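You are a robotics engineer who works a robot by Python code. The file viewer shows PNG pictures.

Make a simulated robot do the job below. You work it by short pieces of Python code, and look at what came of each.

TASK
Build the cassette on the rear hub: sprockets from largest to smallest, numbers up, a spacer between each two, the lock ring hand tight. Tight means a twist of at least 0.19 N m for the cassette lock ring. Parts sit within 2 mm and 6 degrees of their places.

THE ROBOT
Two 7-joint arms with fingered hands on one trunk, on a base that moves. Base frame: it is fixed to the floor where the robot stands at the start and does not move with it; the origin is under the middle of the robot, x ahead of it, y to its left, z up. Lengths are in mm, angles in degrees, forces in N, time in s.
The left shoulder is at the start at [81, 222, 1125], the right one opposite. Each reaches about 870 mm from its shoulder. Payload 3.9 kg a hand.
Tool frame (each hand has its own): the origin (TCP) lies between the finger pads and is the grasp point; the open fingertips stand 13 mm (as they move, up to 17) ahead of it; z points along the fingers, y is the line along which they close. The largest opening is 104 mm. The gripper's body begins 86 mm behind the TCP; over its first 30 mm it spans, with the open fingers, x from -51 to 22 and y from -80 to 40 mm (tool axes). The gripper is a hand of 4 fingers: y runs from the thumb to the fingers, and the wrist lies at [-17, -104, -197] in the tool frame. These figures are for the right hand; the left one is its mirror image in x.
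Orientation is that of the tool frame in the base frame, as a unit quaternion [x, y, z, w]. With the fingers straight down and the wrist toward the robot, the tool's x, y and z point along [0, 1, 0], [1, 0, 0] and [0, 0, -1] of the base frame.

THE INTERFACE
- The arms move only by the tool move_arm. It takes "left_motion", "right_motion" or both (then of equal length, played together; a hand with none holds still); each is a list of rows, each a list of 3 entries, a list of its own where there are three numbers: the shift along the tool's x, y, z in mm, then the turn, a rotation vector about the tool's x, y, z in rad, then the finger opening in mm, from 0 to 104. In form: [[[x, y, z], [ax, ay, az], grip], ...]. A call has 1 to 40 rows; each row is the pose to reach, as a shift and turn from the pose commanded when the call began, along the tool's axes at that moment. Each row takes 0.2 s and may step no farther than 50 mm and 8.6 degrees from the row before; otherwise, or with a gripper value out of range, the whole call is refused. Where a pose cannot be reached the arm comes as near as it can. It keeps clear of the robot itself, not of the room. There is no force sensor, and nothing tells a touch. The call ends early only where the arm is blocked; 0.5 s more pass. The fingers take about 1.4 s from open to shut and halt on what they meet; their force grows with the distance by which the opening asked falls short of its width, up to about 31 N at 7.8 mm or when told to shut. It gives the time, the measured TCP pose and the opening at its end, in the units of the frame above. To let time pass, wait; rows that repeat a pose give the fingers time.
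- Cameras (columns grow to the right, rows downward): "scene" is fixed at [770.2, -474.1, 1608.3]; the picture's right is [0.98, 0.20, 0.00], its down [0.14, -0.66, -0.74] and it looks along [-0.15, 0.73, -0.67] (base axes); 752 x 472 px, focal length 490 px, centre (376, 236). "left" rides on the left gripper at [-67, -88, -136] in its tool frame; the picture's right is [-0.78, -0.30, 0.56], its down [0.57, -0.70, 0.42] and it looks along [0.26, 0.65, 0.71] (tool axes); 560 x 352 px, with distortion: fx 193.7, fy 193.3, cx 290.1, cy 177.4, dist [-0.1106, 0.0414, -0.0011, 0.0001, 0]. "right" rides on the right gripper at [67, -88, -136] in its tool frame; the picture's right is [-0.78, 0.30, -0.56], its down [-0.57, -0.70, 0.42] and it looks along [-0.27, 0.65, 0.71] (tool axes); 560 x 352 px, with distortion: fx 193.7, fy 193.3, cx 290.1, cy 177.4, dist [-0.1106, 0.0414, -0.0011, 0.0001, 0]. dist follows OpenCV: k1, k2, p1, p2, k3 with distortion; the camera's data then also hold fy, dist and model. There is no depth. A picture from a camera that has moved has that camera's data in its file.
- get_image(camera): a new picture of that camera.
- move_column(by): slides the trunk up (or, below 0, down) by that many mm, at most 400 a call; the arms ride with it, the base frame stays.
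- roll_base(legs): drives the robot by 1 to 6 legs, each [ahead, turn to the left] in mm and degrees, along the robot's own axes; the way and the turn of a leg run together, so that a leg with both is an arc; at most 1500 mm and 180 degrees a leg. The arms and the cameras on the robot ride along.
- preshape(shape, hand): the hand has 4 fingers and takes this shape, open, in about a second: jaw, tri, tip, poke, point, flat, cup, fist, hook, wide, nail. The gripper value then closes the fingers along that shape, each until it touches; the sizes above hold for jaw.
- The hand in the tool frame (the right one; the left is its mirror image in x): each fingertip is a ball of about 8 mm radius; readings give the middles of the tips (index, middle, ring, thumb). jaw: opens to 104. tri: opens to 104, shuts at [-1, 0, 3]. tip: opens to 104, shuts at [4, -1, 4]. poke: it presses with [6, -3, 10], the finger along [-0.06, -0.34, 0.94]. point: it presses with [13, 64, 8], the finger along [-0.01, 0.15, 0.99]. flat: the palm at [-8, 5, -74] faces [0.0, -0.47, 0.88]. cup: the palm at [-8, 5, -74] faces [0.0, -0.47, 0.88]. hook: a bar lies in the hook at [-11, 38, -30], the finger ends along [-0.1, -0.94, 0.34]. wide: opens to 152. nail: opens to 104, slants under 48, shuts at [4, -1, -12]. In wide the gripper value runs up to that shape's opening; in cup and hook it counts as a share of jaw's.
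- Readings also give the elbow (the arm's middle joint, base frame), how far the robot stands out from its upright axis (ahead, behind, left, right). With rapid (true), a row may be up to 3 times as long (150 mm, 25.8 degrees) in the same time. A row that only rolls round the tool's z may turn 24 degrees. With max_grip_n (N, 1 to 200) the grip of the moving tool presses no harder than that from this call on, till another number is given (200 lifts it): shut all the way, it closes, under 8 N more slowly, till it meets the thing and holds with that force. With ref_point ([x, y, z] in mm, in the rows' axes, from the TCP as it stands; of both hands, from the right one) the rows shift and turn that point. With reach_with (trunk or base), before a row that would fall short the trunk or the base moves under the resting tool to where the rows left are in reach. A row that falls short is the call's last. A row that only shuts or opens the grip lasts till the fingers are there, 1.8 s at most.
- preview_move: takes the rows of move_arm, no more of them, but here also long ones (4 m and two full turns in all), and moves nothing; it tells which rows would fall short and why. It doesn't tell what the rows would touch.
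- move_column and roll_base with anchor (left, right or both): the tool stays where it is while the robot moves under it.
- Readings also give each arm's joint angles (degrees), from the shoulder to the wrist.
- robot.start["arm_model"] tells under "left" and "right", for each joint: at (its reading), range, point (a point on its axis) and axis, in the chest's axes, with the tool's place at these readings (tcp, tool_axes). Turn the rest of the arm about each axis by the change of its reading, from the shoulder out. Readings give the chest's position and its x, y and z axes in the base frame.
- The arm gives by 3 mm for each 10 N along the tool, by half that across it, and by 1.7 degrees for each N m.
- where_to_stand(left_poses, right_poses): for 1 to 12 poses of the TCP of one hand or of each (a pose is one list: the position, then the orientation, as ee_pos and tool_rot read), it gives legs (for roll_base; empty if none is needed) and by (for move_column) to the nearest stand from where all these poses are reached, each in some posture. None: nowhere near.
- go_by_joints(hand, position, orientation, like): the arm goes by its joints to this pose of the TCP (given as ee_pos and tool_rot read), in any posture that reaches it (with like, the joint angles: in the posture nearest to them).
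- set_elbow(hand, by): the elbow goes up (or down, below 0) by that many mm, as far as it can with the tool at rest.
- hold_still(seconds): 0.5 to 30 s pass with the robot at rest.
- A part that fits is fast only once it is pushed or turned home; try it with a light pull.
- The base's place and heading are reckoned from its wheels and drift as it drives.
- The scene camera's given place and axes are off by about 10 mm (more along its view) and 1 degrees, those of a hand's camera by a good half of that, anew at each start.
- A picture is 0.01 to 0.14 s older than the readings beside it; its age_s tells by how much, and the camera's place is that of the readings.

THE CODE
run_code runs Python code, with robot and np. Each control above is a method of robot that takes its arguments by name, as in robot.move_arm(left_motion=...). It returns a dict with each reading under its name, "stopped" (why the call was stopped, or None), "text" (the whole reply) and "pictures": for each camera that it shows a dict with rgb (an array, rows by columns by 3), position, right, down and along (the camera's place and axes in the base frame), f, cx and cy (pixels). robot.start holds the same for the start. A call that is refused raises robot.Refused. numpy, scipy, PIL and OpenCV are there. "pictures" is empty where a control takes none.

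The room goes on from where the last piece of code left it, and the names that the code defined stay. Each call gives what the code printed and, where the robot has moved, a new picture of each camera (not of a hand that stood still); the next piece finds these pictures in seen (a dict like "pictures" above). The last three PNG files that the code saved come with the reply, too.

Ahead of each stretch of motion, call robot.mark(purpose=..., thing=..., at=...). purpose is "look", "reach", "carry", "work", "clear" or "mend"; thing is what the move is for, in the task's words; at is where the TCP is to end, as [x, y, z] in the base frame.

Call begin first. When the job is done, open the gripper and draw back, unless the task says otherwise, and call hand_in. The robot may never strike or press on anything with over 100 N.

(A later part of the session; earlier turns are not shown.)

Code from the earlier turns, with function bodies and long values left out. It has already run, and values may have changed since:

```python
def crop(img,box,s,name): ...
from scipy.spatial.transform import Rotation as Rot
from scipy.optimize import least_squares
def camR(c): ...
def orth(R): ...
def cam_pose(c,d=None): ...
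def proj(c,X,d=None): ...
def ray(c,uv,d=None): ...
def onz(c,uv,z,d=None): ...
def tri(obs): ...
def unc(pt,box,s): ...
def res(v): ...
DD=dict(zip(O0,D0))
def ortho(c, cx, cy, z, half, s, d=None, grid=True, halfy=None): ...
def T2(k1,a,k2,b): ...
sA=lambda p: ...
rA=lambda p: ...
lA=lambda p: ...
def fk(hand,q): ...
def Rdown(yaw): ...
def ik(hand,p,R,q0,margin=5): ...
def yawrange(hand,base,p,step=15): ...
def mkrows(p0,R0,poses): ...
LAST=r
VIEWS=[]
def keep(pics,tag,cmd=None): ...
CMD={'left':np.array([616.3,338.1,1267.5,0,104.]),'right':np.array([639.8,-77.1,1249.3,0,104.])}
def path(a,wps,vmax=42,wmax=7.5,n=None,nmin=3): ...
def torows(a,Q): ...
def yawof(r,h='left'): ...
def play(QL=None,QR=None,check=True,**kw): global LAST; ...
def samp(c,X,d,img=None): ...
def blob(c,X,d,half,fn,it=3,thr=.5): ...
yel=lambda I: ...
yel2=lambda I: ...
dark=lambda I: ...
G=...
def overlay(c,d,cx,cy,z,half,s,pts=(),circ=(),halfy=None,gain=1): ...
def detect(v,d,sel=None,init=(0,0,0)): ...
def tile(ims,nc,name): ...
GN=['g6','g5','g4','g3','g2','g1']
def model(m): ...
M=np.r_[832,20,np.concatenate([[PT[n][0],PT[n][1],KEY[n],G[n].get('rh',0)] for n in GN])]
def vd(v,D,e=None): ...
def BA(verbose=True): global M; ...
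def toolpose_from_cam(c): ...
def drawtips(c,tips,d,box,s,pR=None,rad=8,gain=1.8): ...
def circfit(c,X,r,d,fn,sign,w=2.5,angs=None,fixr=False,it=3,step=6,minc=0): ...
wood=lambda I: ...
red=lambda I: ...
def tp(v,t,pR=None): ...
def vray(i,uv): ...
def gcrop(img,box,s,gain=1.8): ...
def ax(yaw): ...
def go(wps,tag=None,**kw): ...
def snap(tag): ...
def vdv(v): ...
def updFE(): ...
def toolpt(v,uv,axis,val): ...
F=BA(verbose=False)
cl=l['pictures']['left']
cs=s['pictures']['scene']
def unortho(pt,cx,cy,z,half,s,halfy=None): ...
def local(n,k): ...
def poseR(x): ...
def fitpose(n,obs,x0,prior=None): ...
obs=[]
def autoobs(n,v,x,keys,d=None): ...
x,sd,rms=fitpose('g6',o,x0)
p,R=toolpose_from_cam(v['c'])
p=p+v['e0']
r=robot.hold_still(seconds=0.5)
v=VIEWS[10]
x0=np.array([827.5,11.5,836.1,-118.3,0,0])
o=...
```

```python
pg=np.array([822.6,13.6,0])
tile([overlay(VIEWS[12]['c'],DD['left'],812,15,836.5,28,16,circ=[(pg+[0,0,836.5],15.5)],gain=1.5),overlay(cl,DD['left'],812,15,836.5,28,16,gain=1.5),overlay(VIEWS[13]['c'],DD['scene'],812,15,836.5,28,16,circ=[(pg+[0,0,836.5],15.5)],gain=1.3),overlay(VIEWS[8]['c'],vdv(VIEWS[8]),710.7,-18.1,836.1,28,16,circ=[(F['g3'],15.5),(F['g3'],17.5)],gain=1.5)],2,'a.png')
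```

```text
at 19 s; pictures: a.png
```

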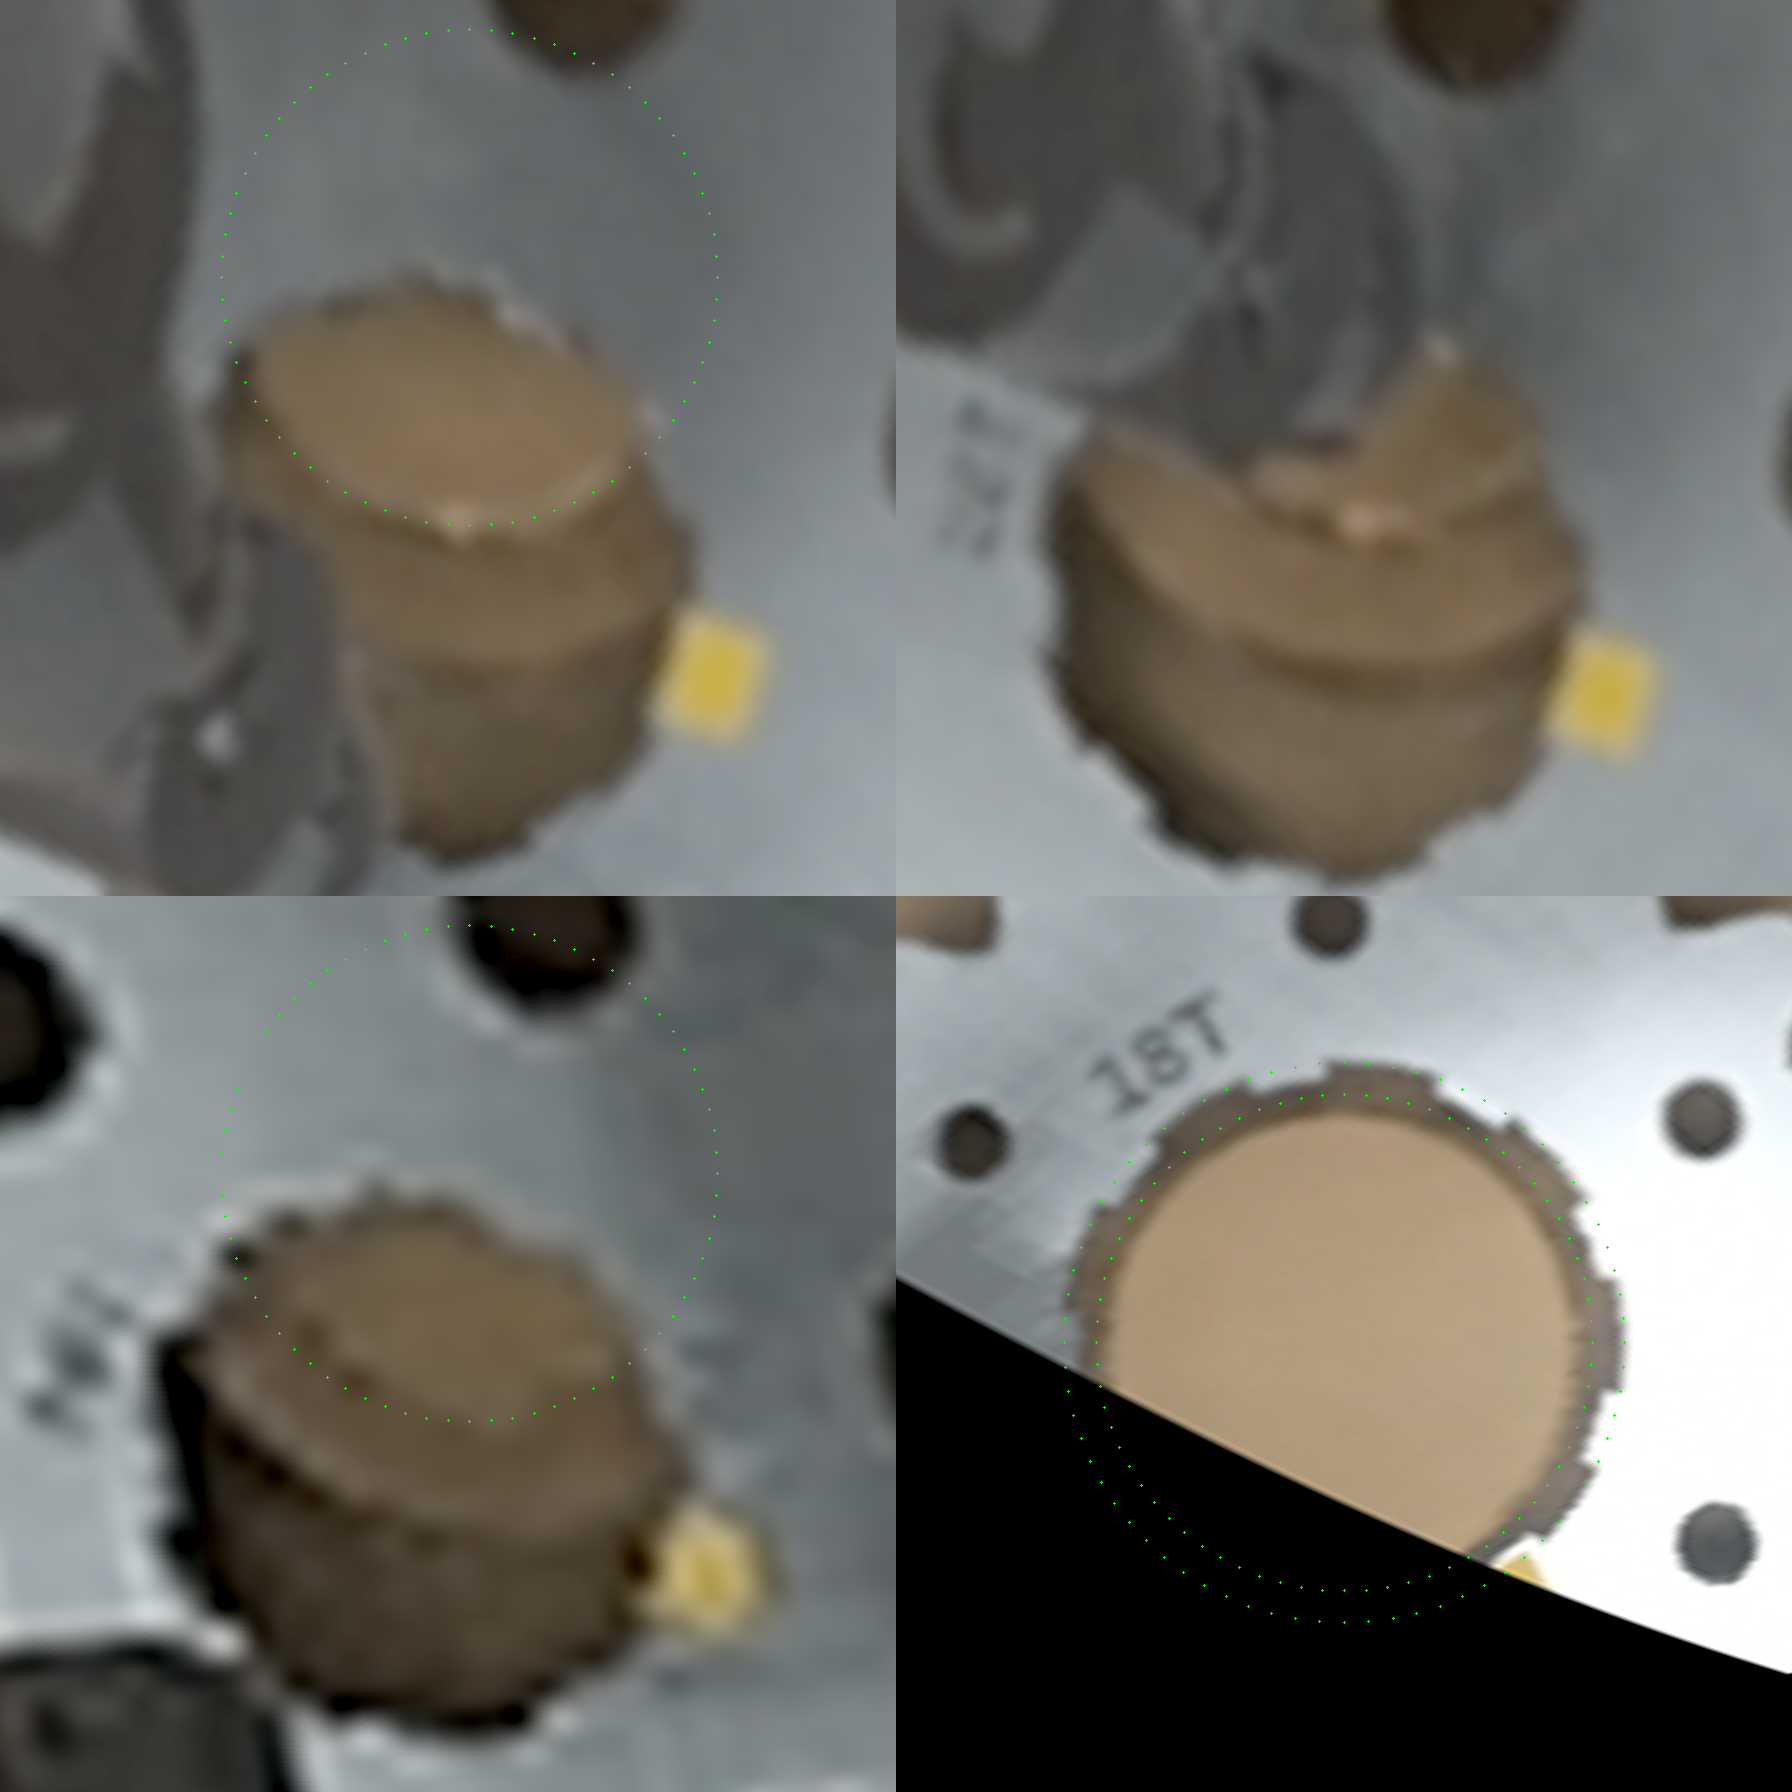

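```python
def Rof(q): return Rdown(q[3])@Rot.from_rotvec(np.radians([q[5],q[6],0])).as_matrix()
def torows(a,Q): return mkrows(a[:3],Rof(a),[(q[:3],Rof(q),q[4]) for q in Q])
for h in CMD: CMD[h]=np.r_[CMD[h][:5],0,0]
BIAS=np.array([-1.3,-.3,-.5])
def st(p,yaw,g,tx=0,ty=0,b=None): return np.r_[np.array(p,float)-(BIAS if b is None else b),yaw,g,tx,ty]
def seg(a,wps,**k):
    Q=path(a,wps,**k); Q[:,4]=wps[-1][4]; return Q
def chain(*parts):
    a=CMD['left']; out=[]
    for wps,k in parts:
        Q=np.array([wps]) if k is None else seg(a,wps,**k); out+=list(Q); a=out[-1]
    return np.array(out)
def snap(tag):
    l=robot.get_image(camera='left'); s=robot.get_image(camera='scene')
    cl=l['pictures']['left']; cs=s['pictures']['scene']
    pc,Rc=toolpose_from_cam(cl); pm=np.array(LAST['left_ee_pos'])
    VIEWS.append(dict(cam='left',tag=tag,c=cl,cmd=CMD['left'].copy(),r={k:v for k,v in LAST.items() if k not in('pictures','text')},e0=(pm-pc)/2,se=.7))
    VIEWS.append(dict(cam='scene',tag=tag,c=cs,cmd=CMD['left'].copy()))
    print('views',len(VIEWS)-2,len(VIEWS)-1,'cam-cmd',pc-CMD['left'][:3],'rot err',np.degrees(Rot.from_matrix(Rof(CMD['left']).T@Rc).as_rotvec()),'tips',LAST['left_fingertips'])
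def show(name='a.png',box=(200,110,400,340),sb=None):
    v=VIEWS[-2]; p,R=toolpose_from_cam(v['c']); p=p+v['e0']; u=proj(VIEWS[-1]['c'],p,DD['scene'])[0].astype(int)
    sb=sb or (u[0]-55,max(0,u[1]-55),u[0]+55,min(472,u[1]+55))
    tile([drawtips(v['c'],v['r']['left_fingertips'],DD['left'],box,4,gain=1.5),drawtips(VIEWS[-1]['c'],v['r']['left_fingertips'],DD['scene'],sb,8,pR=(p,R),gain=1.4)],2,name)
psi=-9.6; xh,yh=ax(psi); c0=np.array([803.2,17.1,0]); peg=np.array([822.6,13.8,0]); Z=np.array([0,0,1.])
robot.mark(purpose='mend',thing='largest sprocket',at=[823,14,835])
a=st(c0+4*yh+858*Z,psi,130,-1.5); b=st(c0+4*yh+831.9*Z,psi,130,-1.5)
Q=chain(([a],dict(n=7)),(a,None),([b],dict(vmax=8)))
r=play(Q,max_grip_n=200); snap('mend0'); show()
```

```text
t 22.6 stopped None cmd [808.44  16.73 832.4   -9.6  130.    -1.5    0.  ] d [-1.84 -0.53  0.2 ] yaw -9.66 tilt [ 1.2  -0.18] grip 130.4
views 16 17 cam-cmd [-1.3  -1.51  1.55] rot err [ 0.31 -0.    0.05] tips [[-14.8, 70.9, -4.4], [10.1, 72.0, -3.9], [36.1, 71.7, -7.8], [0.6, -73.7, -4.7]]
at 23 s; pictures: scene, left, a.png
```

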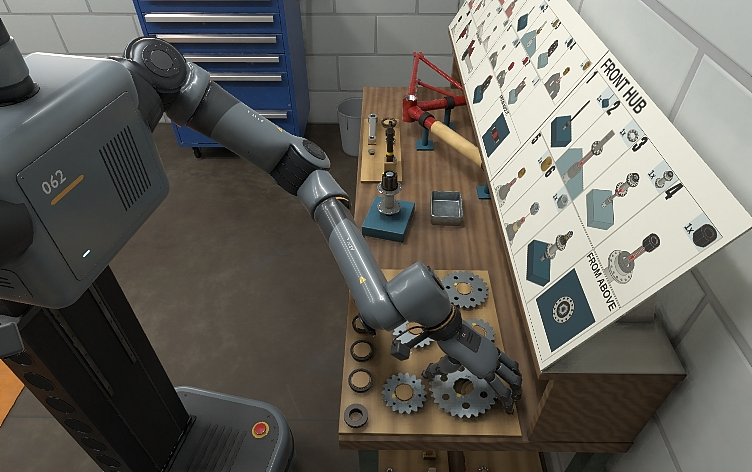

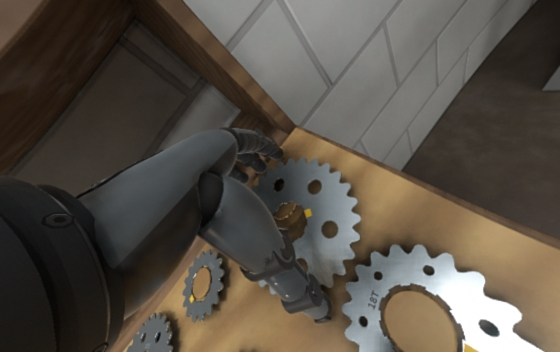

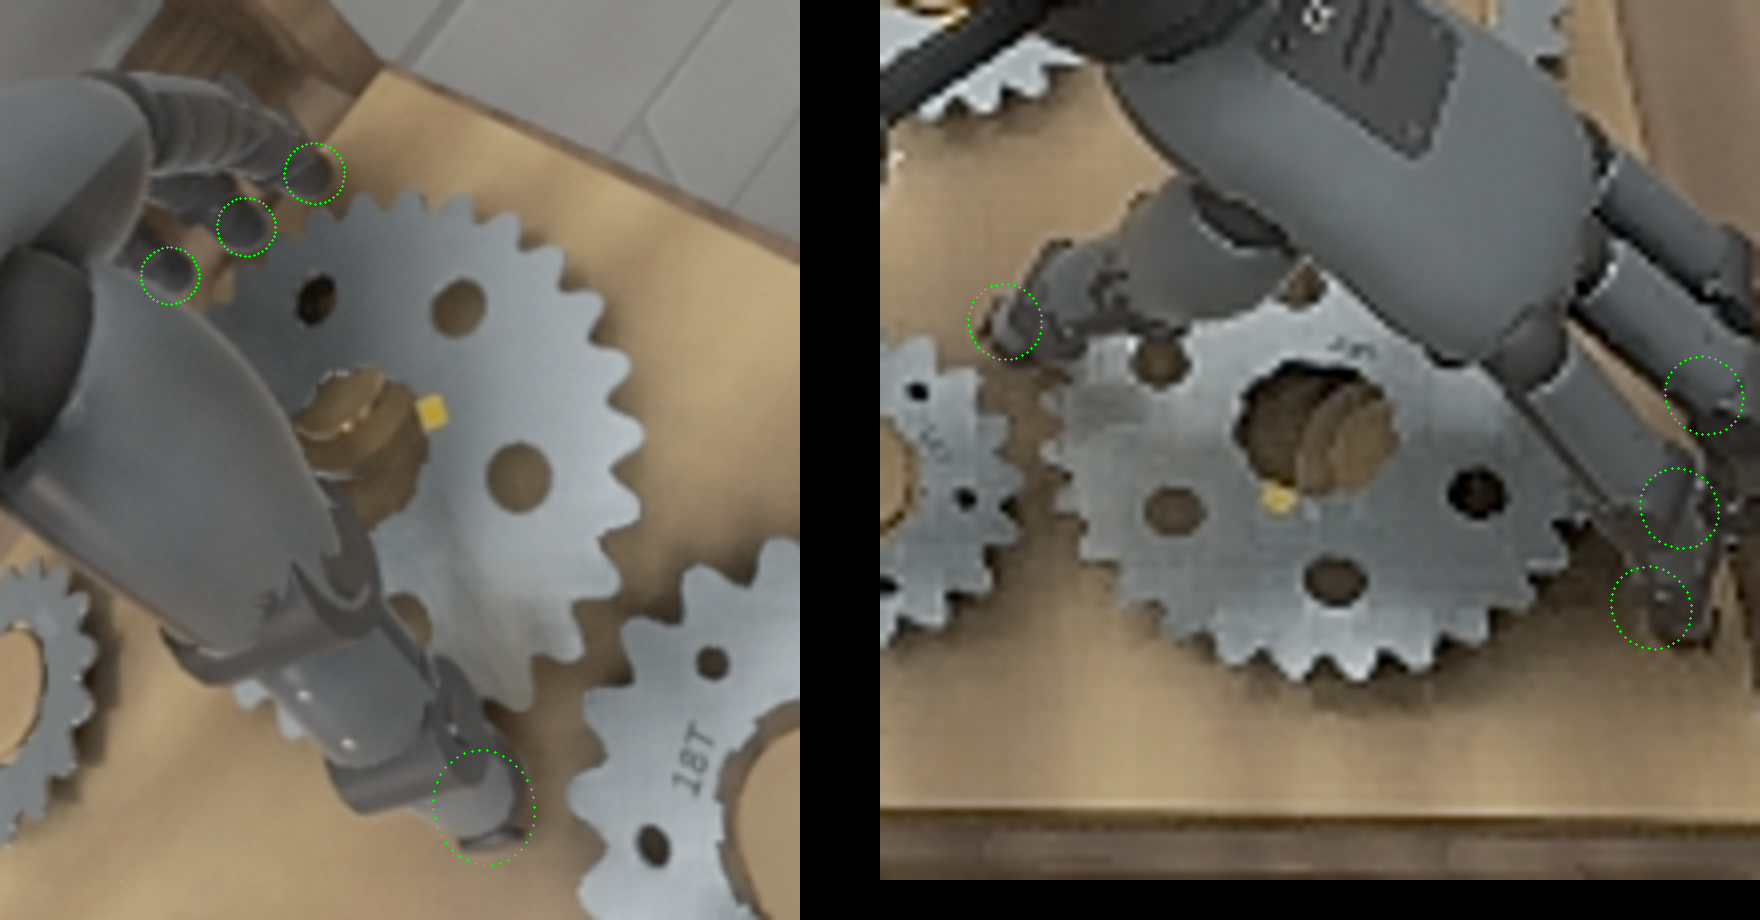

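```python
a=st(c0+8*yh+833.7*Z,psi,130,-1.5); b=st(peg+12.5*yh+834.0*Z,psi,130,-1.5); c=st(peg-1*yh-3*xh+837.8*Z,psi,130,-1.5)
Q=chain(([a,b],dict(vmax=3.5)),(b,None),([c],dict(vmax=6)))
r=play(Q); snap('mend1'); show()
```

```text
t 26.1 stopped None cmd [822.41  11.31 838.3   -9.6  130.    -1.5    0.  ] d [-1.91 -0.61 -1.1 ] yaw -9.49 tilt [ 1.37 -0.19] grip 129.9
views 18 19 cam-cmd [-3.25 -0.51 -1.8 ] rot err [ 0.24 -0.07  0.02] tips [[-14.8, 70.9, -4.4], [10.1, 72.0, -3.9], [36.1, 71.7, -7.8], [-1.1, -70.9, -4.5]]
at 26 s; pictures: scene, left, a.png
```

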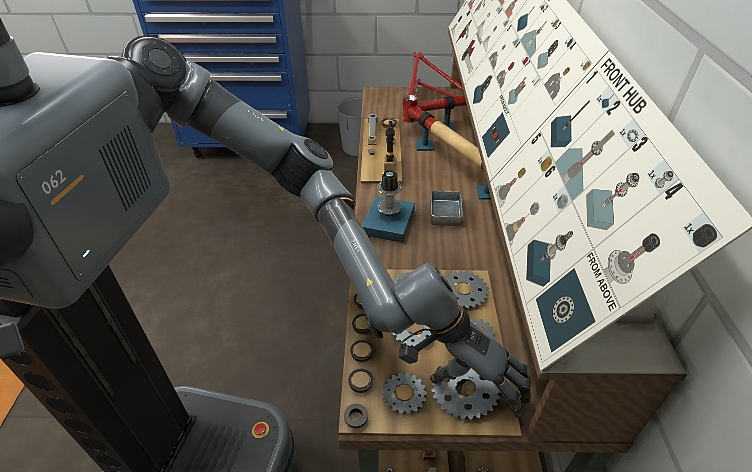

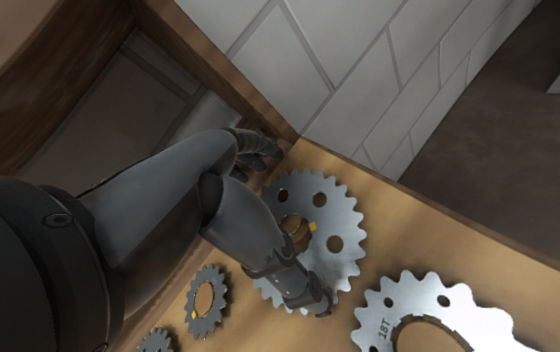

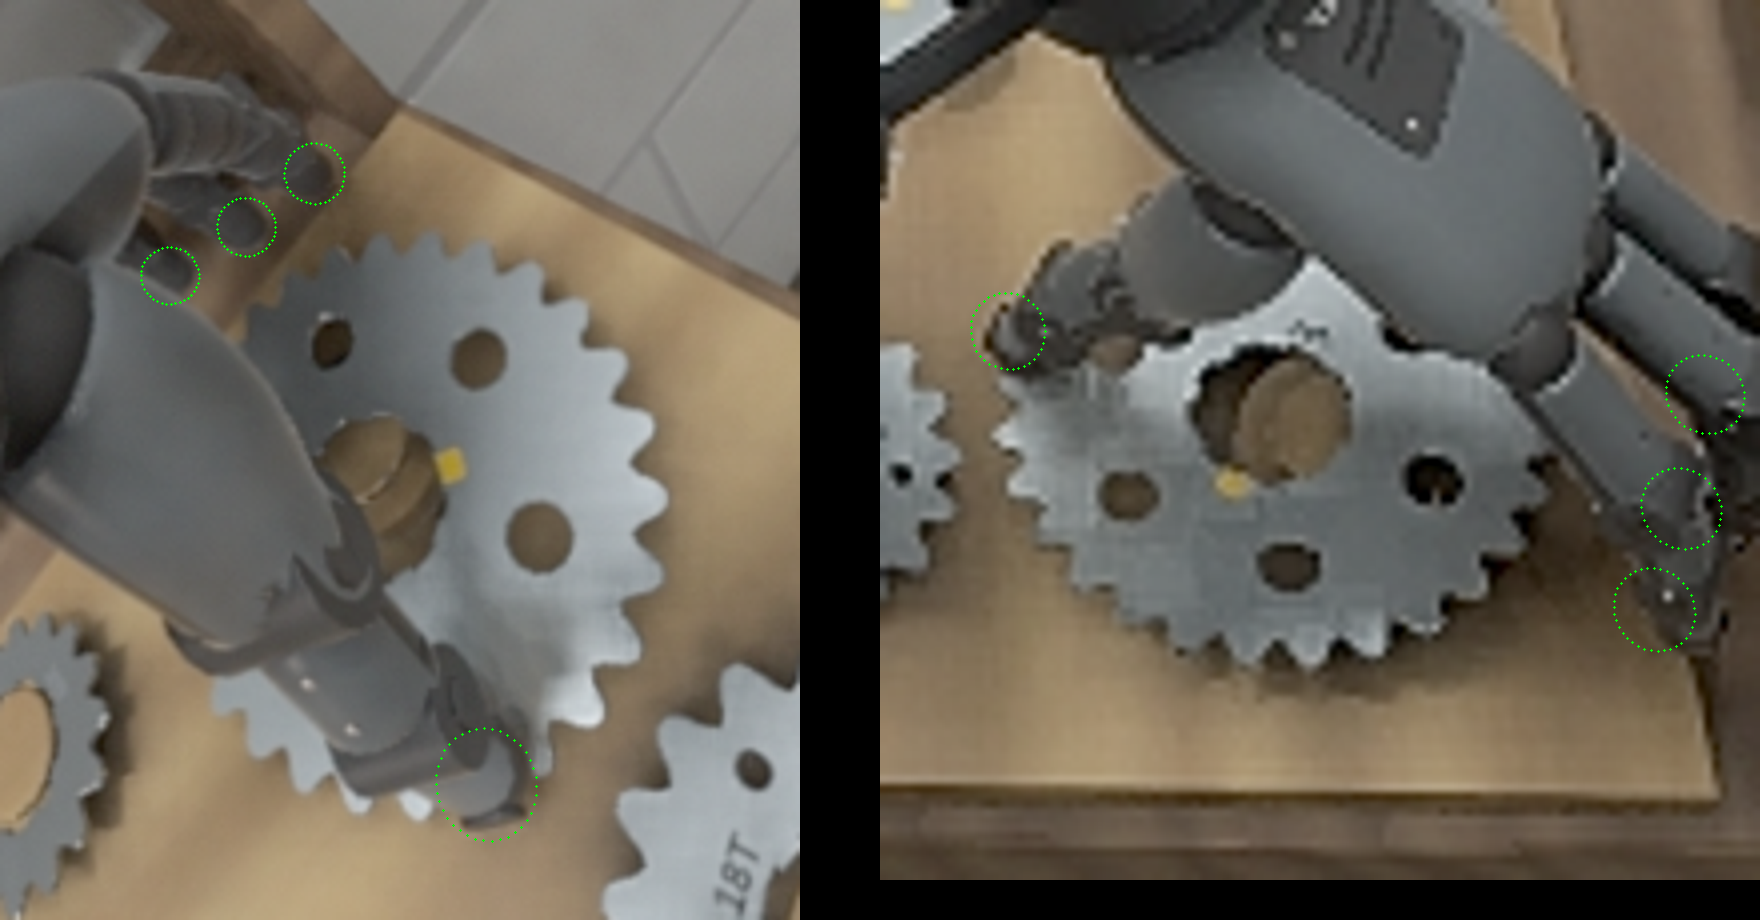

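```python
def yelf(I): return (I[...,0]+I[...,1])/2-I[...,2]*1.25
def autoobs(n,v,x,keys,d=None):
    d=vdv(v) if d is None else d; R=poseR(x); out=[]
    for k in keys:
        X=x[:3]+R@local(n,k)
        if k=='y': Y=blob(v['c'],X,d,4.3,yelf,thr=.6)[0]
        else: Y=blob(v['c'],X,d,G[n]['hr']+2.6,dark)[0]
        out.append((v['c'],d,k,proj(v['c'],Y,d)[0]))
    return out
def refit(n,x,sets,it=2,prior=None):
    for i in range(it):
        o=sum([autoobs(n,v,x,ks) for v,ks in sets],[]); x,sd,rms=fitpose(n,o,x,prior)
    return x,sd,round(rms,2)
def drawspr(v,n,x,half=70,s=6,z=None,extra=(),gain=1.3):
    R=poseR(x); t=np.radians(np.arange(0,360,6)); U=np.c_[np.cos(t),np.sin(t),0*t]
    pts=[x[:3]+R@local(n,k) for k in (['y']+(list(range(6)) if 'rh' in G[n] else []))]
    im=overlay(v['c'],vdv(v),x[0],x[1],x[2] if z is None else z,half,s,pts=pts,circ=extra,gain=gain); return im
x=np.array([806.5,16,836.4,-108.6,-1.5,-8.4])
x,sd,rms=refit('g6',x,[(VIEWS[18],['y',0,1,2]),(VIEWS[19],['y',0,1,5])],it=3); print(x,sd,rms)
print(refit('g6',np.array([803,17,836.4,-108.6,-1.5,-8.4]),[(VIEWS[16],['y',0,1,2]),(VIEWS[17],['y',0,1,5])]))
ex=[(peg+836.2*Z,14.6),(peg+834*Z,21.5,'cyan')]
tile([drawspr(VIEWS[18],'g6',x,extra=ex),drawspr(VIEWS[19],'g6',x,extra=ex)],2,'a.png')
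X6=x
```

```text
[ 814.17   16.61  827.74 -122.05  -19.9   -22.1 ] [0.19 0.14 0.27 0.21 0.46 0.4 ] 2.22
(array([ 811.78,   15.46,  825.92, -124.48,  -30.38,  -22.17]), array([0.18, 0.14, 0.24, 0.21, 0.41, 0.34]), np.float64(2.66))
at 26 s; pictures: a.png
```

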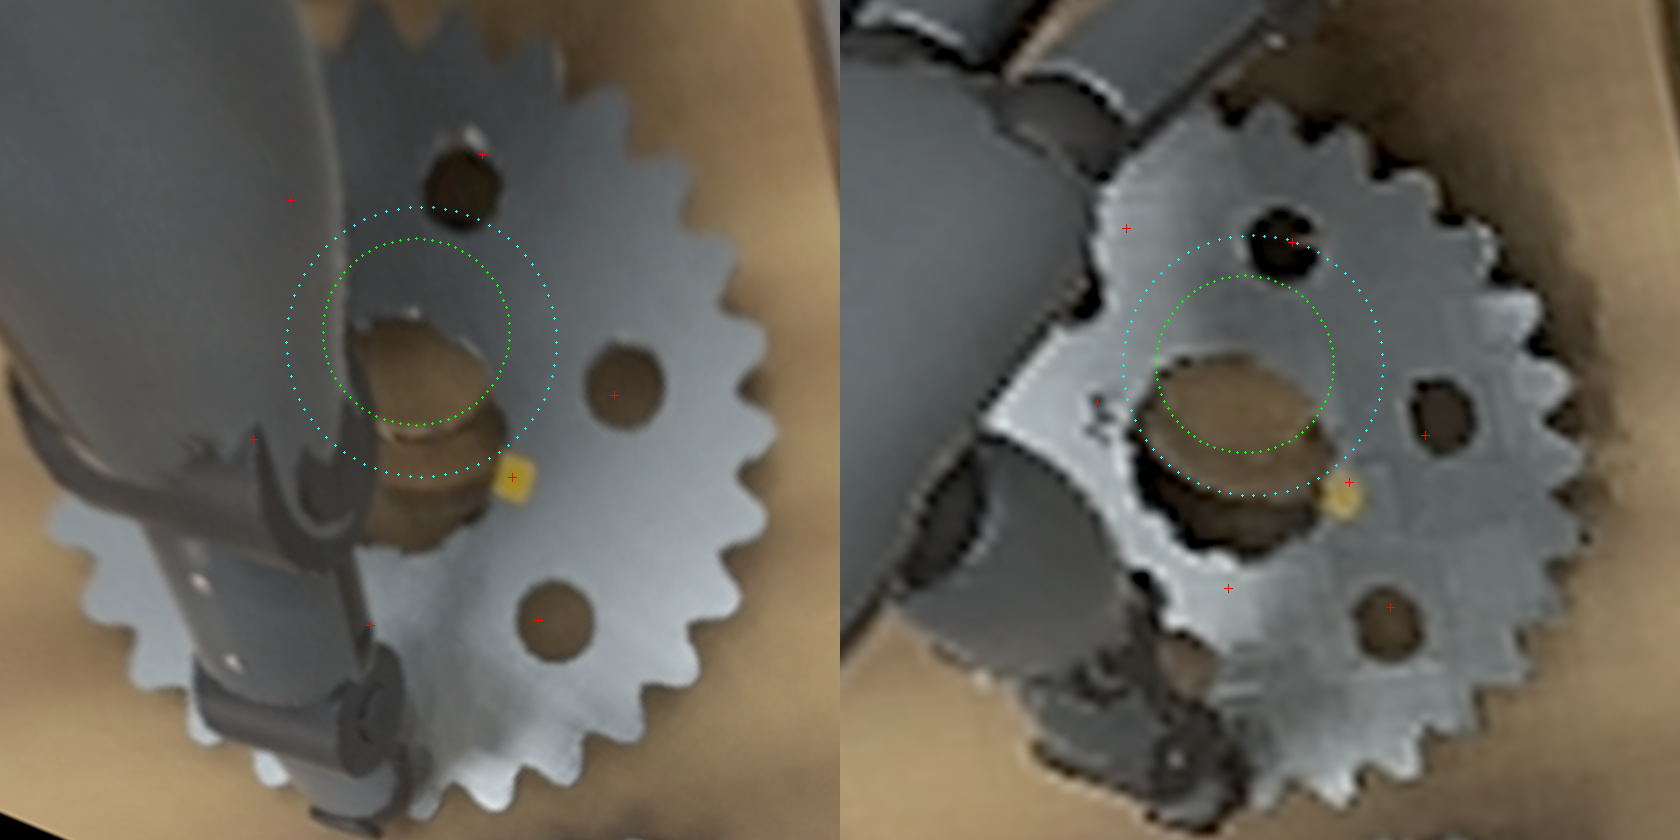

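```python
def usecmd(v,w=.6):
    # blend the reading with the commanded pose plus its usual offset
    pc,_=toolpose_from_cam(v['c']); v['e0']=(1-w)*v['e0']+w*(v['cmd'][:3]+BIAS-pc); v['se']=.5
for i in (16,18): usecmd(VIEWS[i])
x=np.array([806.5,16,836.4,-108.6,-1.5,-8.4])
x,sd,rms=refit('g6',x,[(VIEWS[18],['y',0,1,5]),(VIEWS[19],['y',0,1,5])],it=3); print(x,sd,rms)
print(refit('g6',np.array([803,17,836.4,-108.6,-1.5,-8.4]),[(VIEWS[16],['y',0,1,5]),(VIEWS[17],['y',0,1,5])]))
tile([drawspr(VIEWS[18],'g6',x,extra=ex),drawspr(VIEWS[19],'g6',x,extra=ex)],2,'a.png')
X6=x
```

```text
[ 807.5    17.21  835.53 -109.27   -1.7    -9.17] [0.21 0.11 0.56 0.27 1.16 0.57] 0.21
(array([ 803.23,   18.45,  835.2 , -108.7 ,   -1.59,   -9.03]), array([0.21, 0.1 , 0.51, 0.25, 1.08, 0.51]), np.float64(0.11))
at 26 s; pictures: a.png
```

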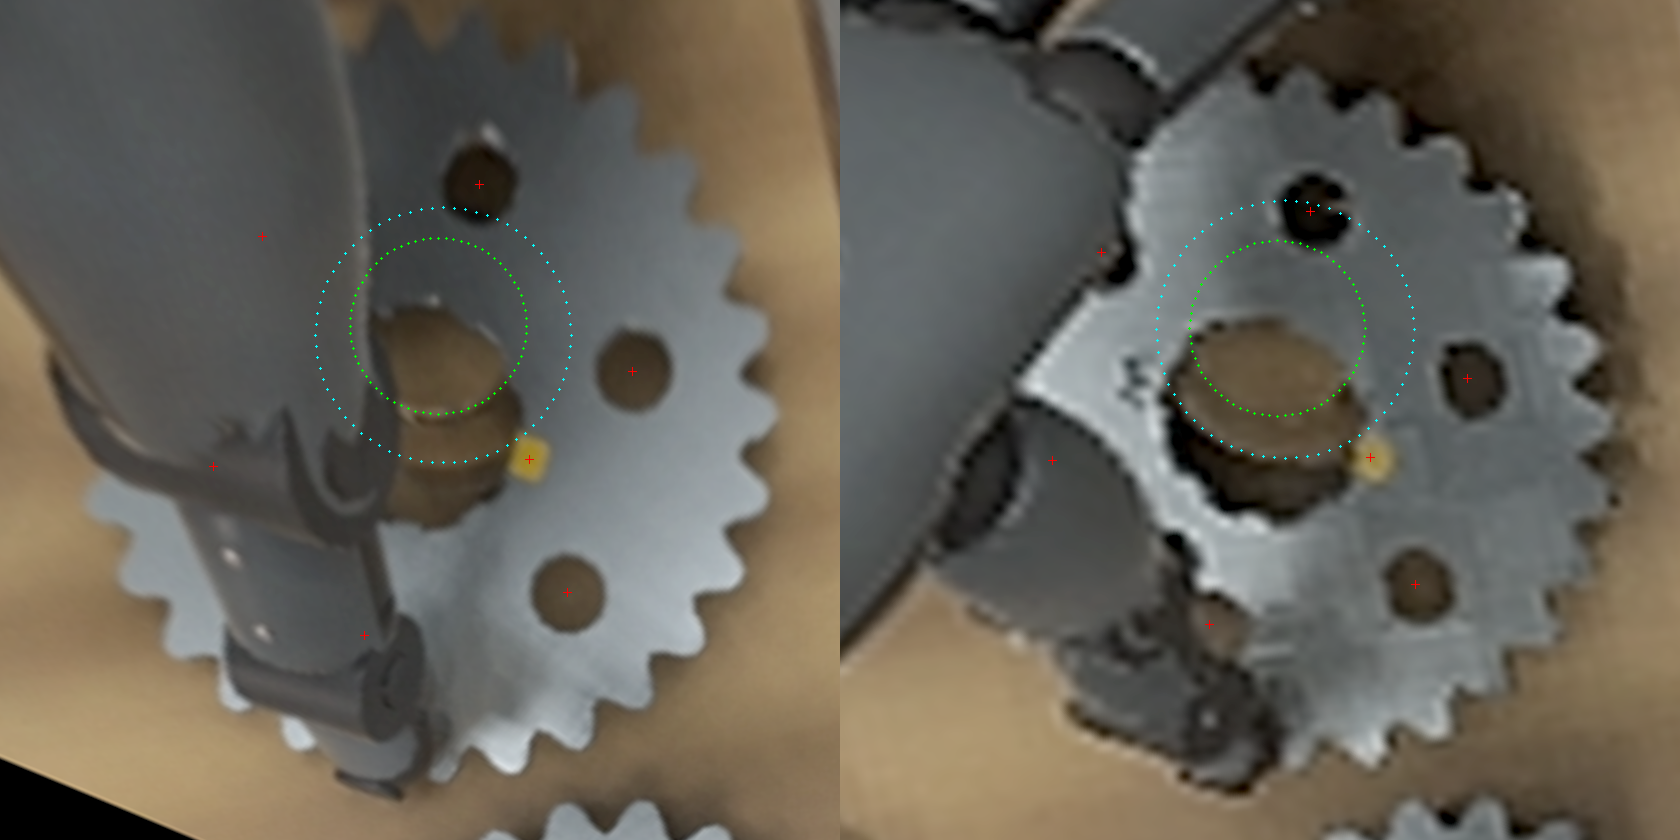

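```python
c0=np.array([807.4,16.9,0]); u=(peg-c0)/np.linalg.norm(peg-c0); print(u)
r=play(chain(([st(c0+5*u+6.5*xh+866*Z,psi,130,0)],dict(vmax=15))))
r=robot.preshape(shape='poke',hand='left'); LAST=r; print(r['left_fingertips'],r['left_grip_width'],r['left_ee_pos'])
snap('poke0'); show()
```

```text
[ 0.98 -0.2   0.  ]
t 27.5 stopped None cmd [814.68  22.61 866.5   -9.6  130.     0.     0.  ] d [-2.38  0.49  0.  ] yaw -9.57 tilt [-0.01 -0.16] grip 129.0
[[-5.9, -3.9, 1.2], [11.1, -2.5, -39.6], [30.3, -7.0, -47.9], [-17.8, 1.8, -34.0]] 0.0 [812.4, 23.2, 866.6]
views 20 21 cam-cmd [-3.03 -0.17 -0.48] rot err [ 0.12 -0.17  0.06] tips [[-5.9, -3.9, 1.2], [11.1, -2.5, -39.6], [30.3, -7.0, -47.9], [-17.8, 1.8, -34.0]]
at 29 s; pictures: scene, left, a.png
```

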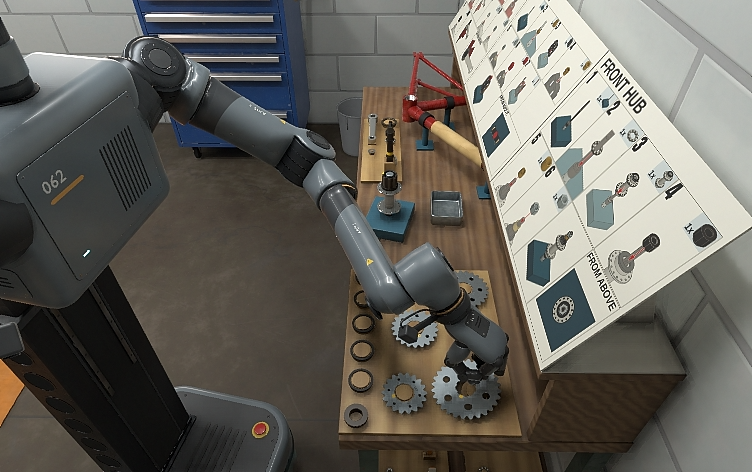

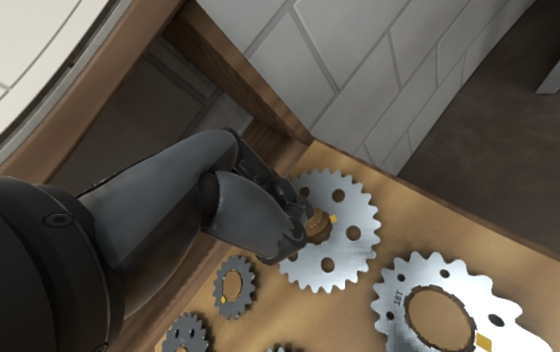

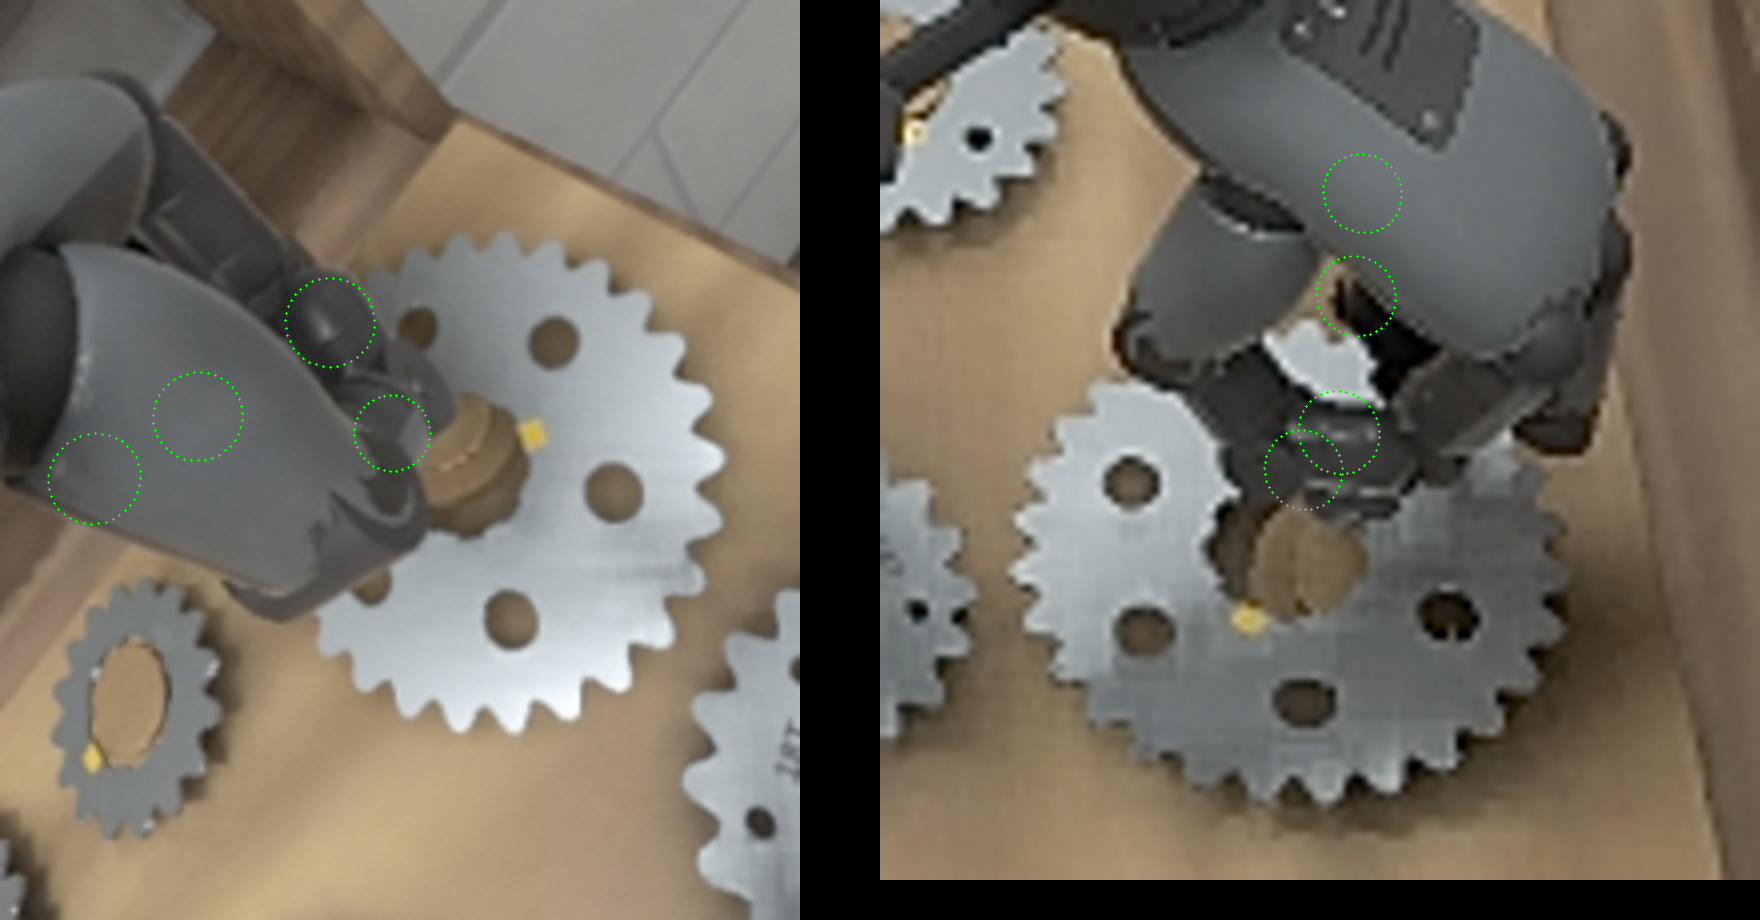

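```python
BIAS=np.array([-1.8,-.3,-.5])
ball=Rdown(psi)@np.array([-6,-3.3,1.8])
a=st(c0+6*u+843.7*Z-ball,psi,104); b=st(peg+15*u+843.7*Z-ball,psi,104)
CMD['left'][4]=104
r=play(chain(([a],dict(vmax=7)),([b],dict(vmax=3.5)))); snap('poke1'); show()
```

```text
t 32.8 stopped None cmd [843.35  16.47 846.    -9.6  104.     0.     0.  ] d [-4.65  0.23  4.8 ] yaw -9.73 tilt [-0.18 -0.15] grip 0.0
views 22 23 cam-cmd [-5.29 -1.86  4.56] rot err [ 0.21 -0.28  0.24] tips [[-6.1, -3.1, 1.3], [11.2, -3.9, -46.6], [30.9, -6.7, -54.1], [-7.0, -3.3, -40.6]]
at 33 s; pictures: scene, left, a.png
```

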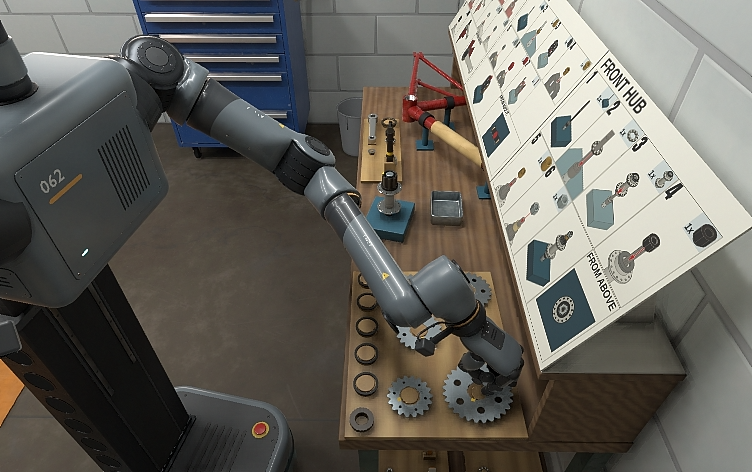

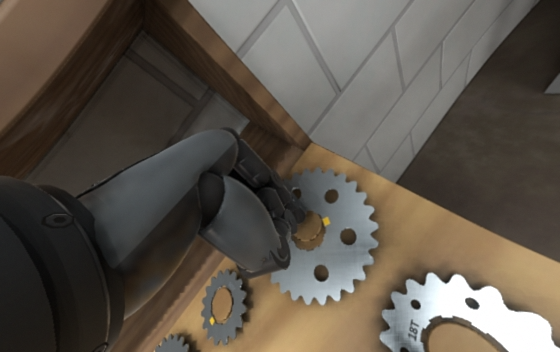

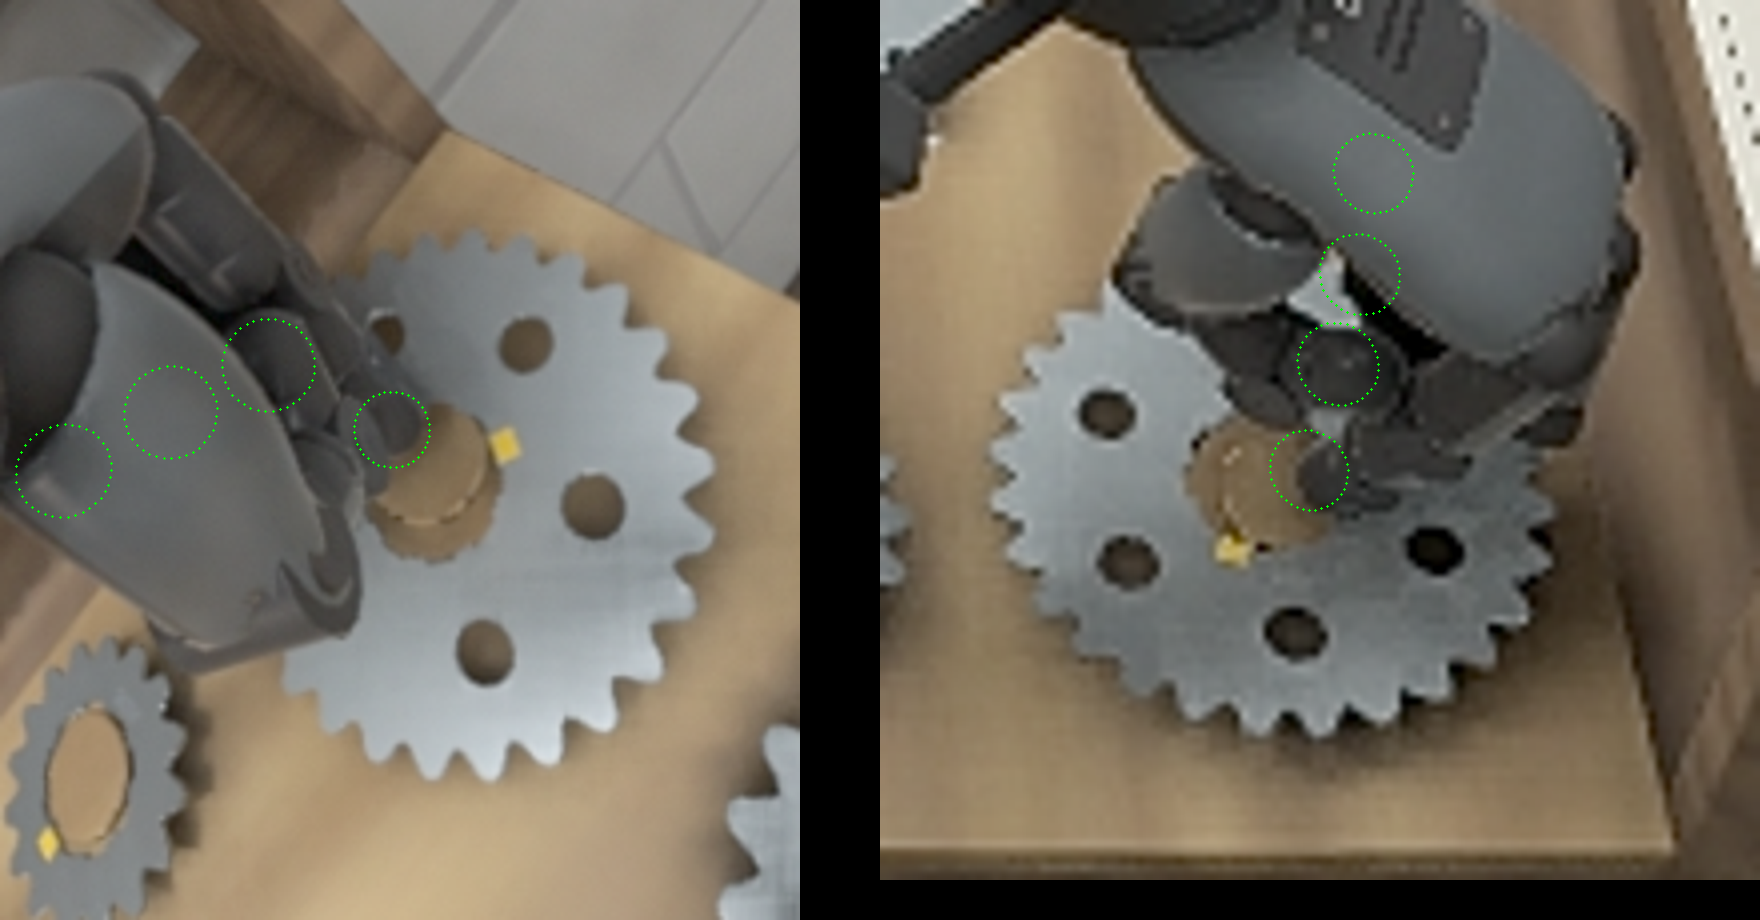

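```python
x=np.array([827,11,837,-110,0,-3.])
tile([overlay(VIEWS[i]['c'],vdv(VIEWS[i]),828,11,837,60,7,gain=1.3) for i in (22,23)],2,'a.png')
x,sd,rms=refit('g6',x,[(VIEWS[22],['y',0,1,5]),(VIEWS[23],['y',0,1,5,4])],it=3); print(x,sd,rms)
for n in('g3',):
    xx,sd,rms=refit(n,np.array([716,-21,836.1,-148,0,0]),[(VIEWS[23],['y',0,1,2,3,4,5])],it=3,prior=np.array([10,10,.01,10,.01,.01])); print(xx,rms)
X6=x
tile([gcrop(VIEWS[22]['c']['rgb'],(265,180,345,260),10,2),gcrop(VIEWS[23]['c']['rgb'],(462,365,512,415),16,2)],2,'b.png')
```

```text
[ 826.73   13.3   836.06 -108.17   -3.82   -5.54] [0.15 0.11 0.34 0.21 0.75 0.43] 0.36
[ 716.08  -19.38  836.1  -147.78   -0.      0.  ] 0.06
at 33 s; pictures: a.png, b.png
```

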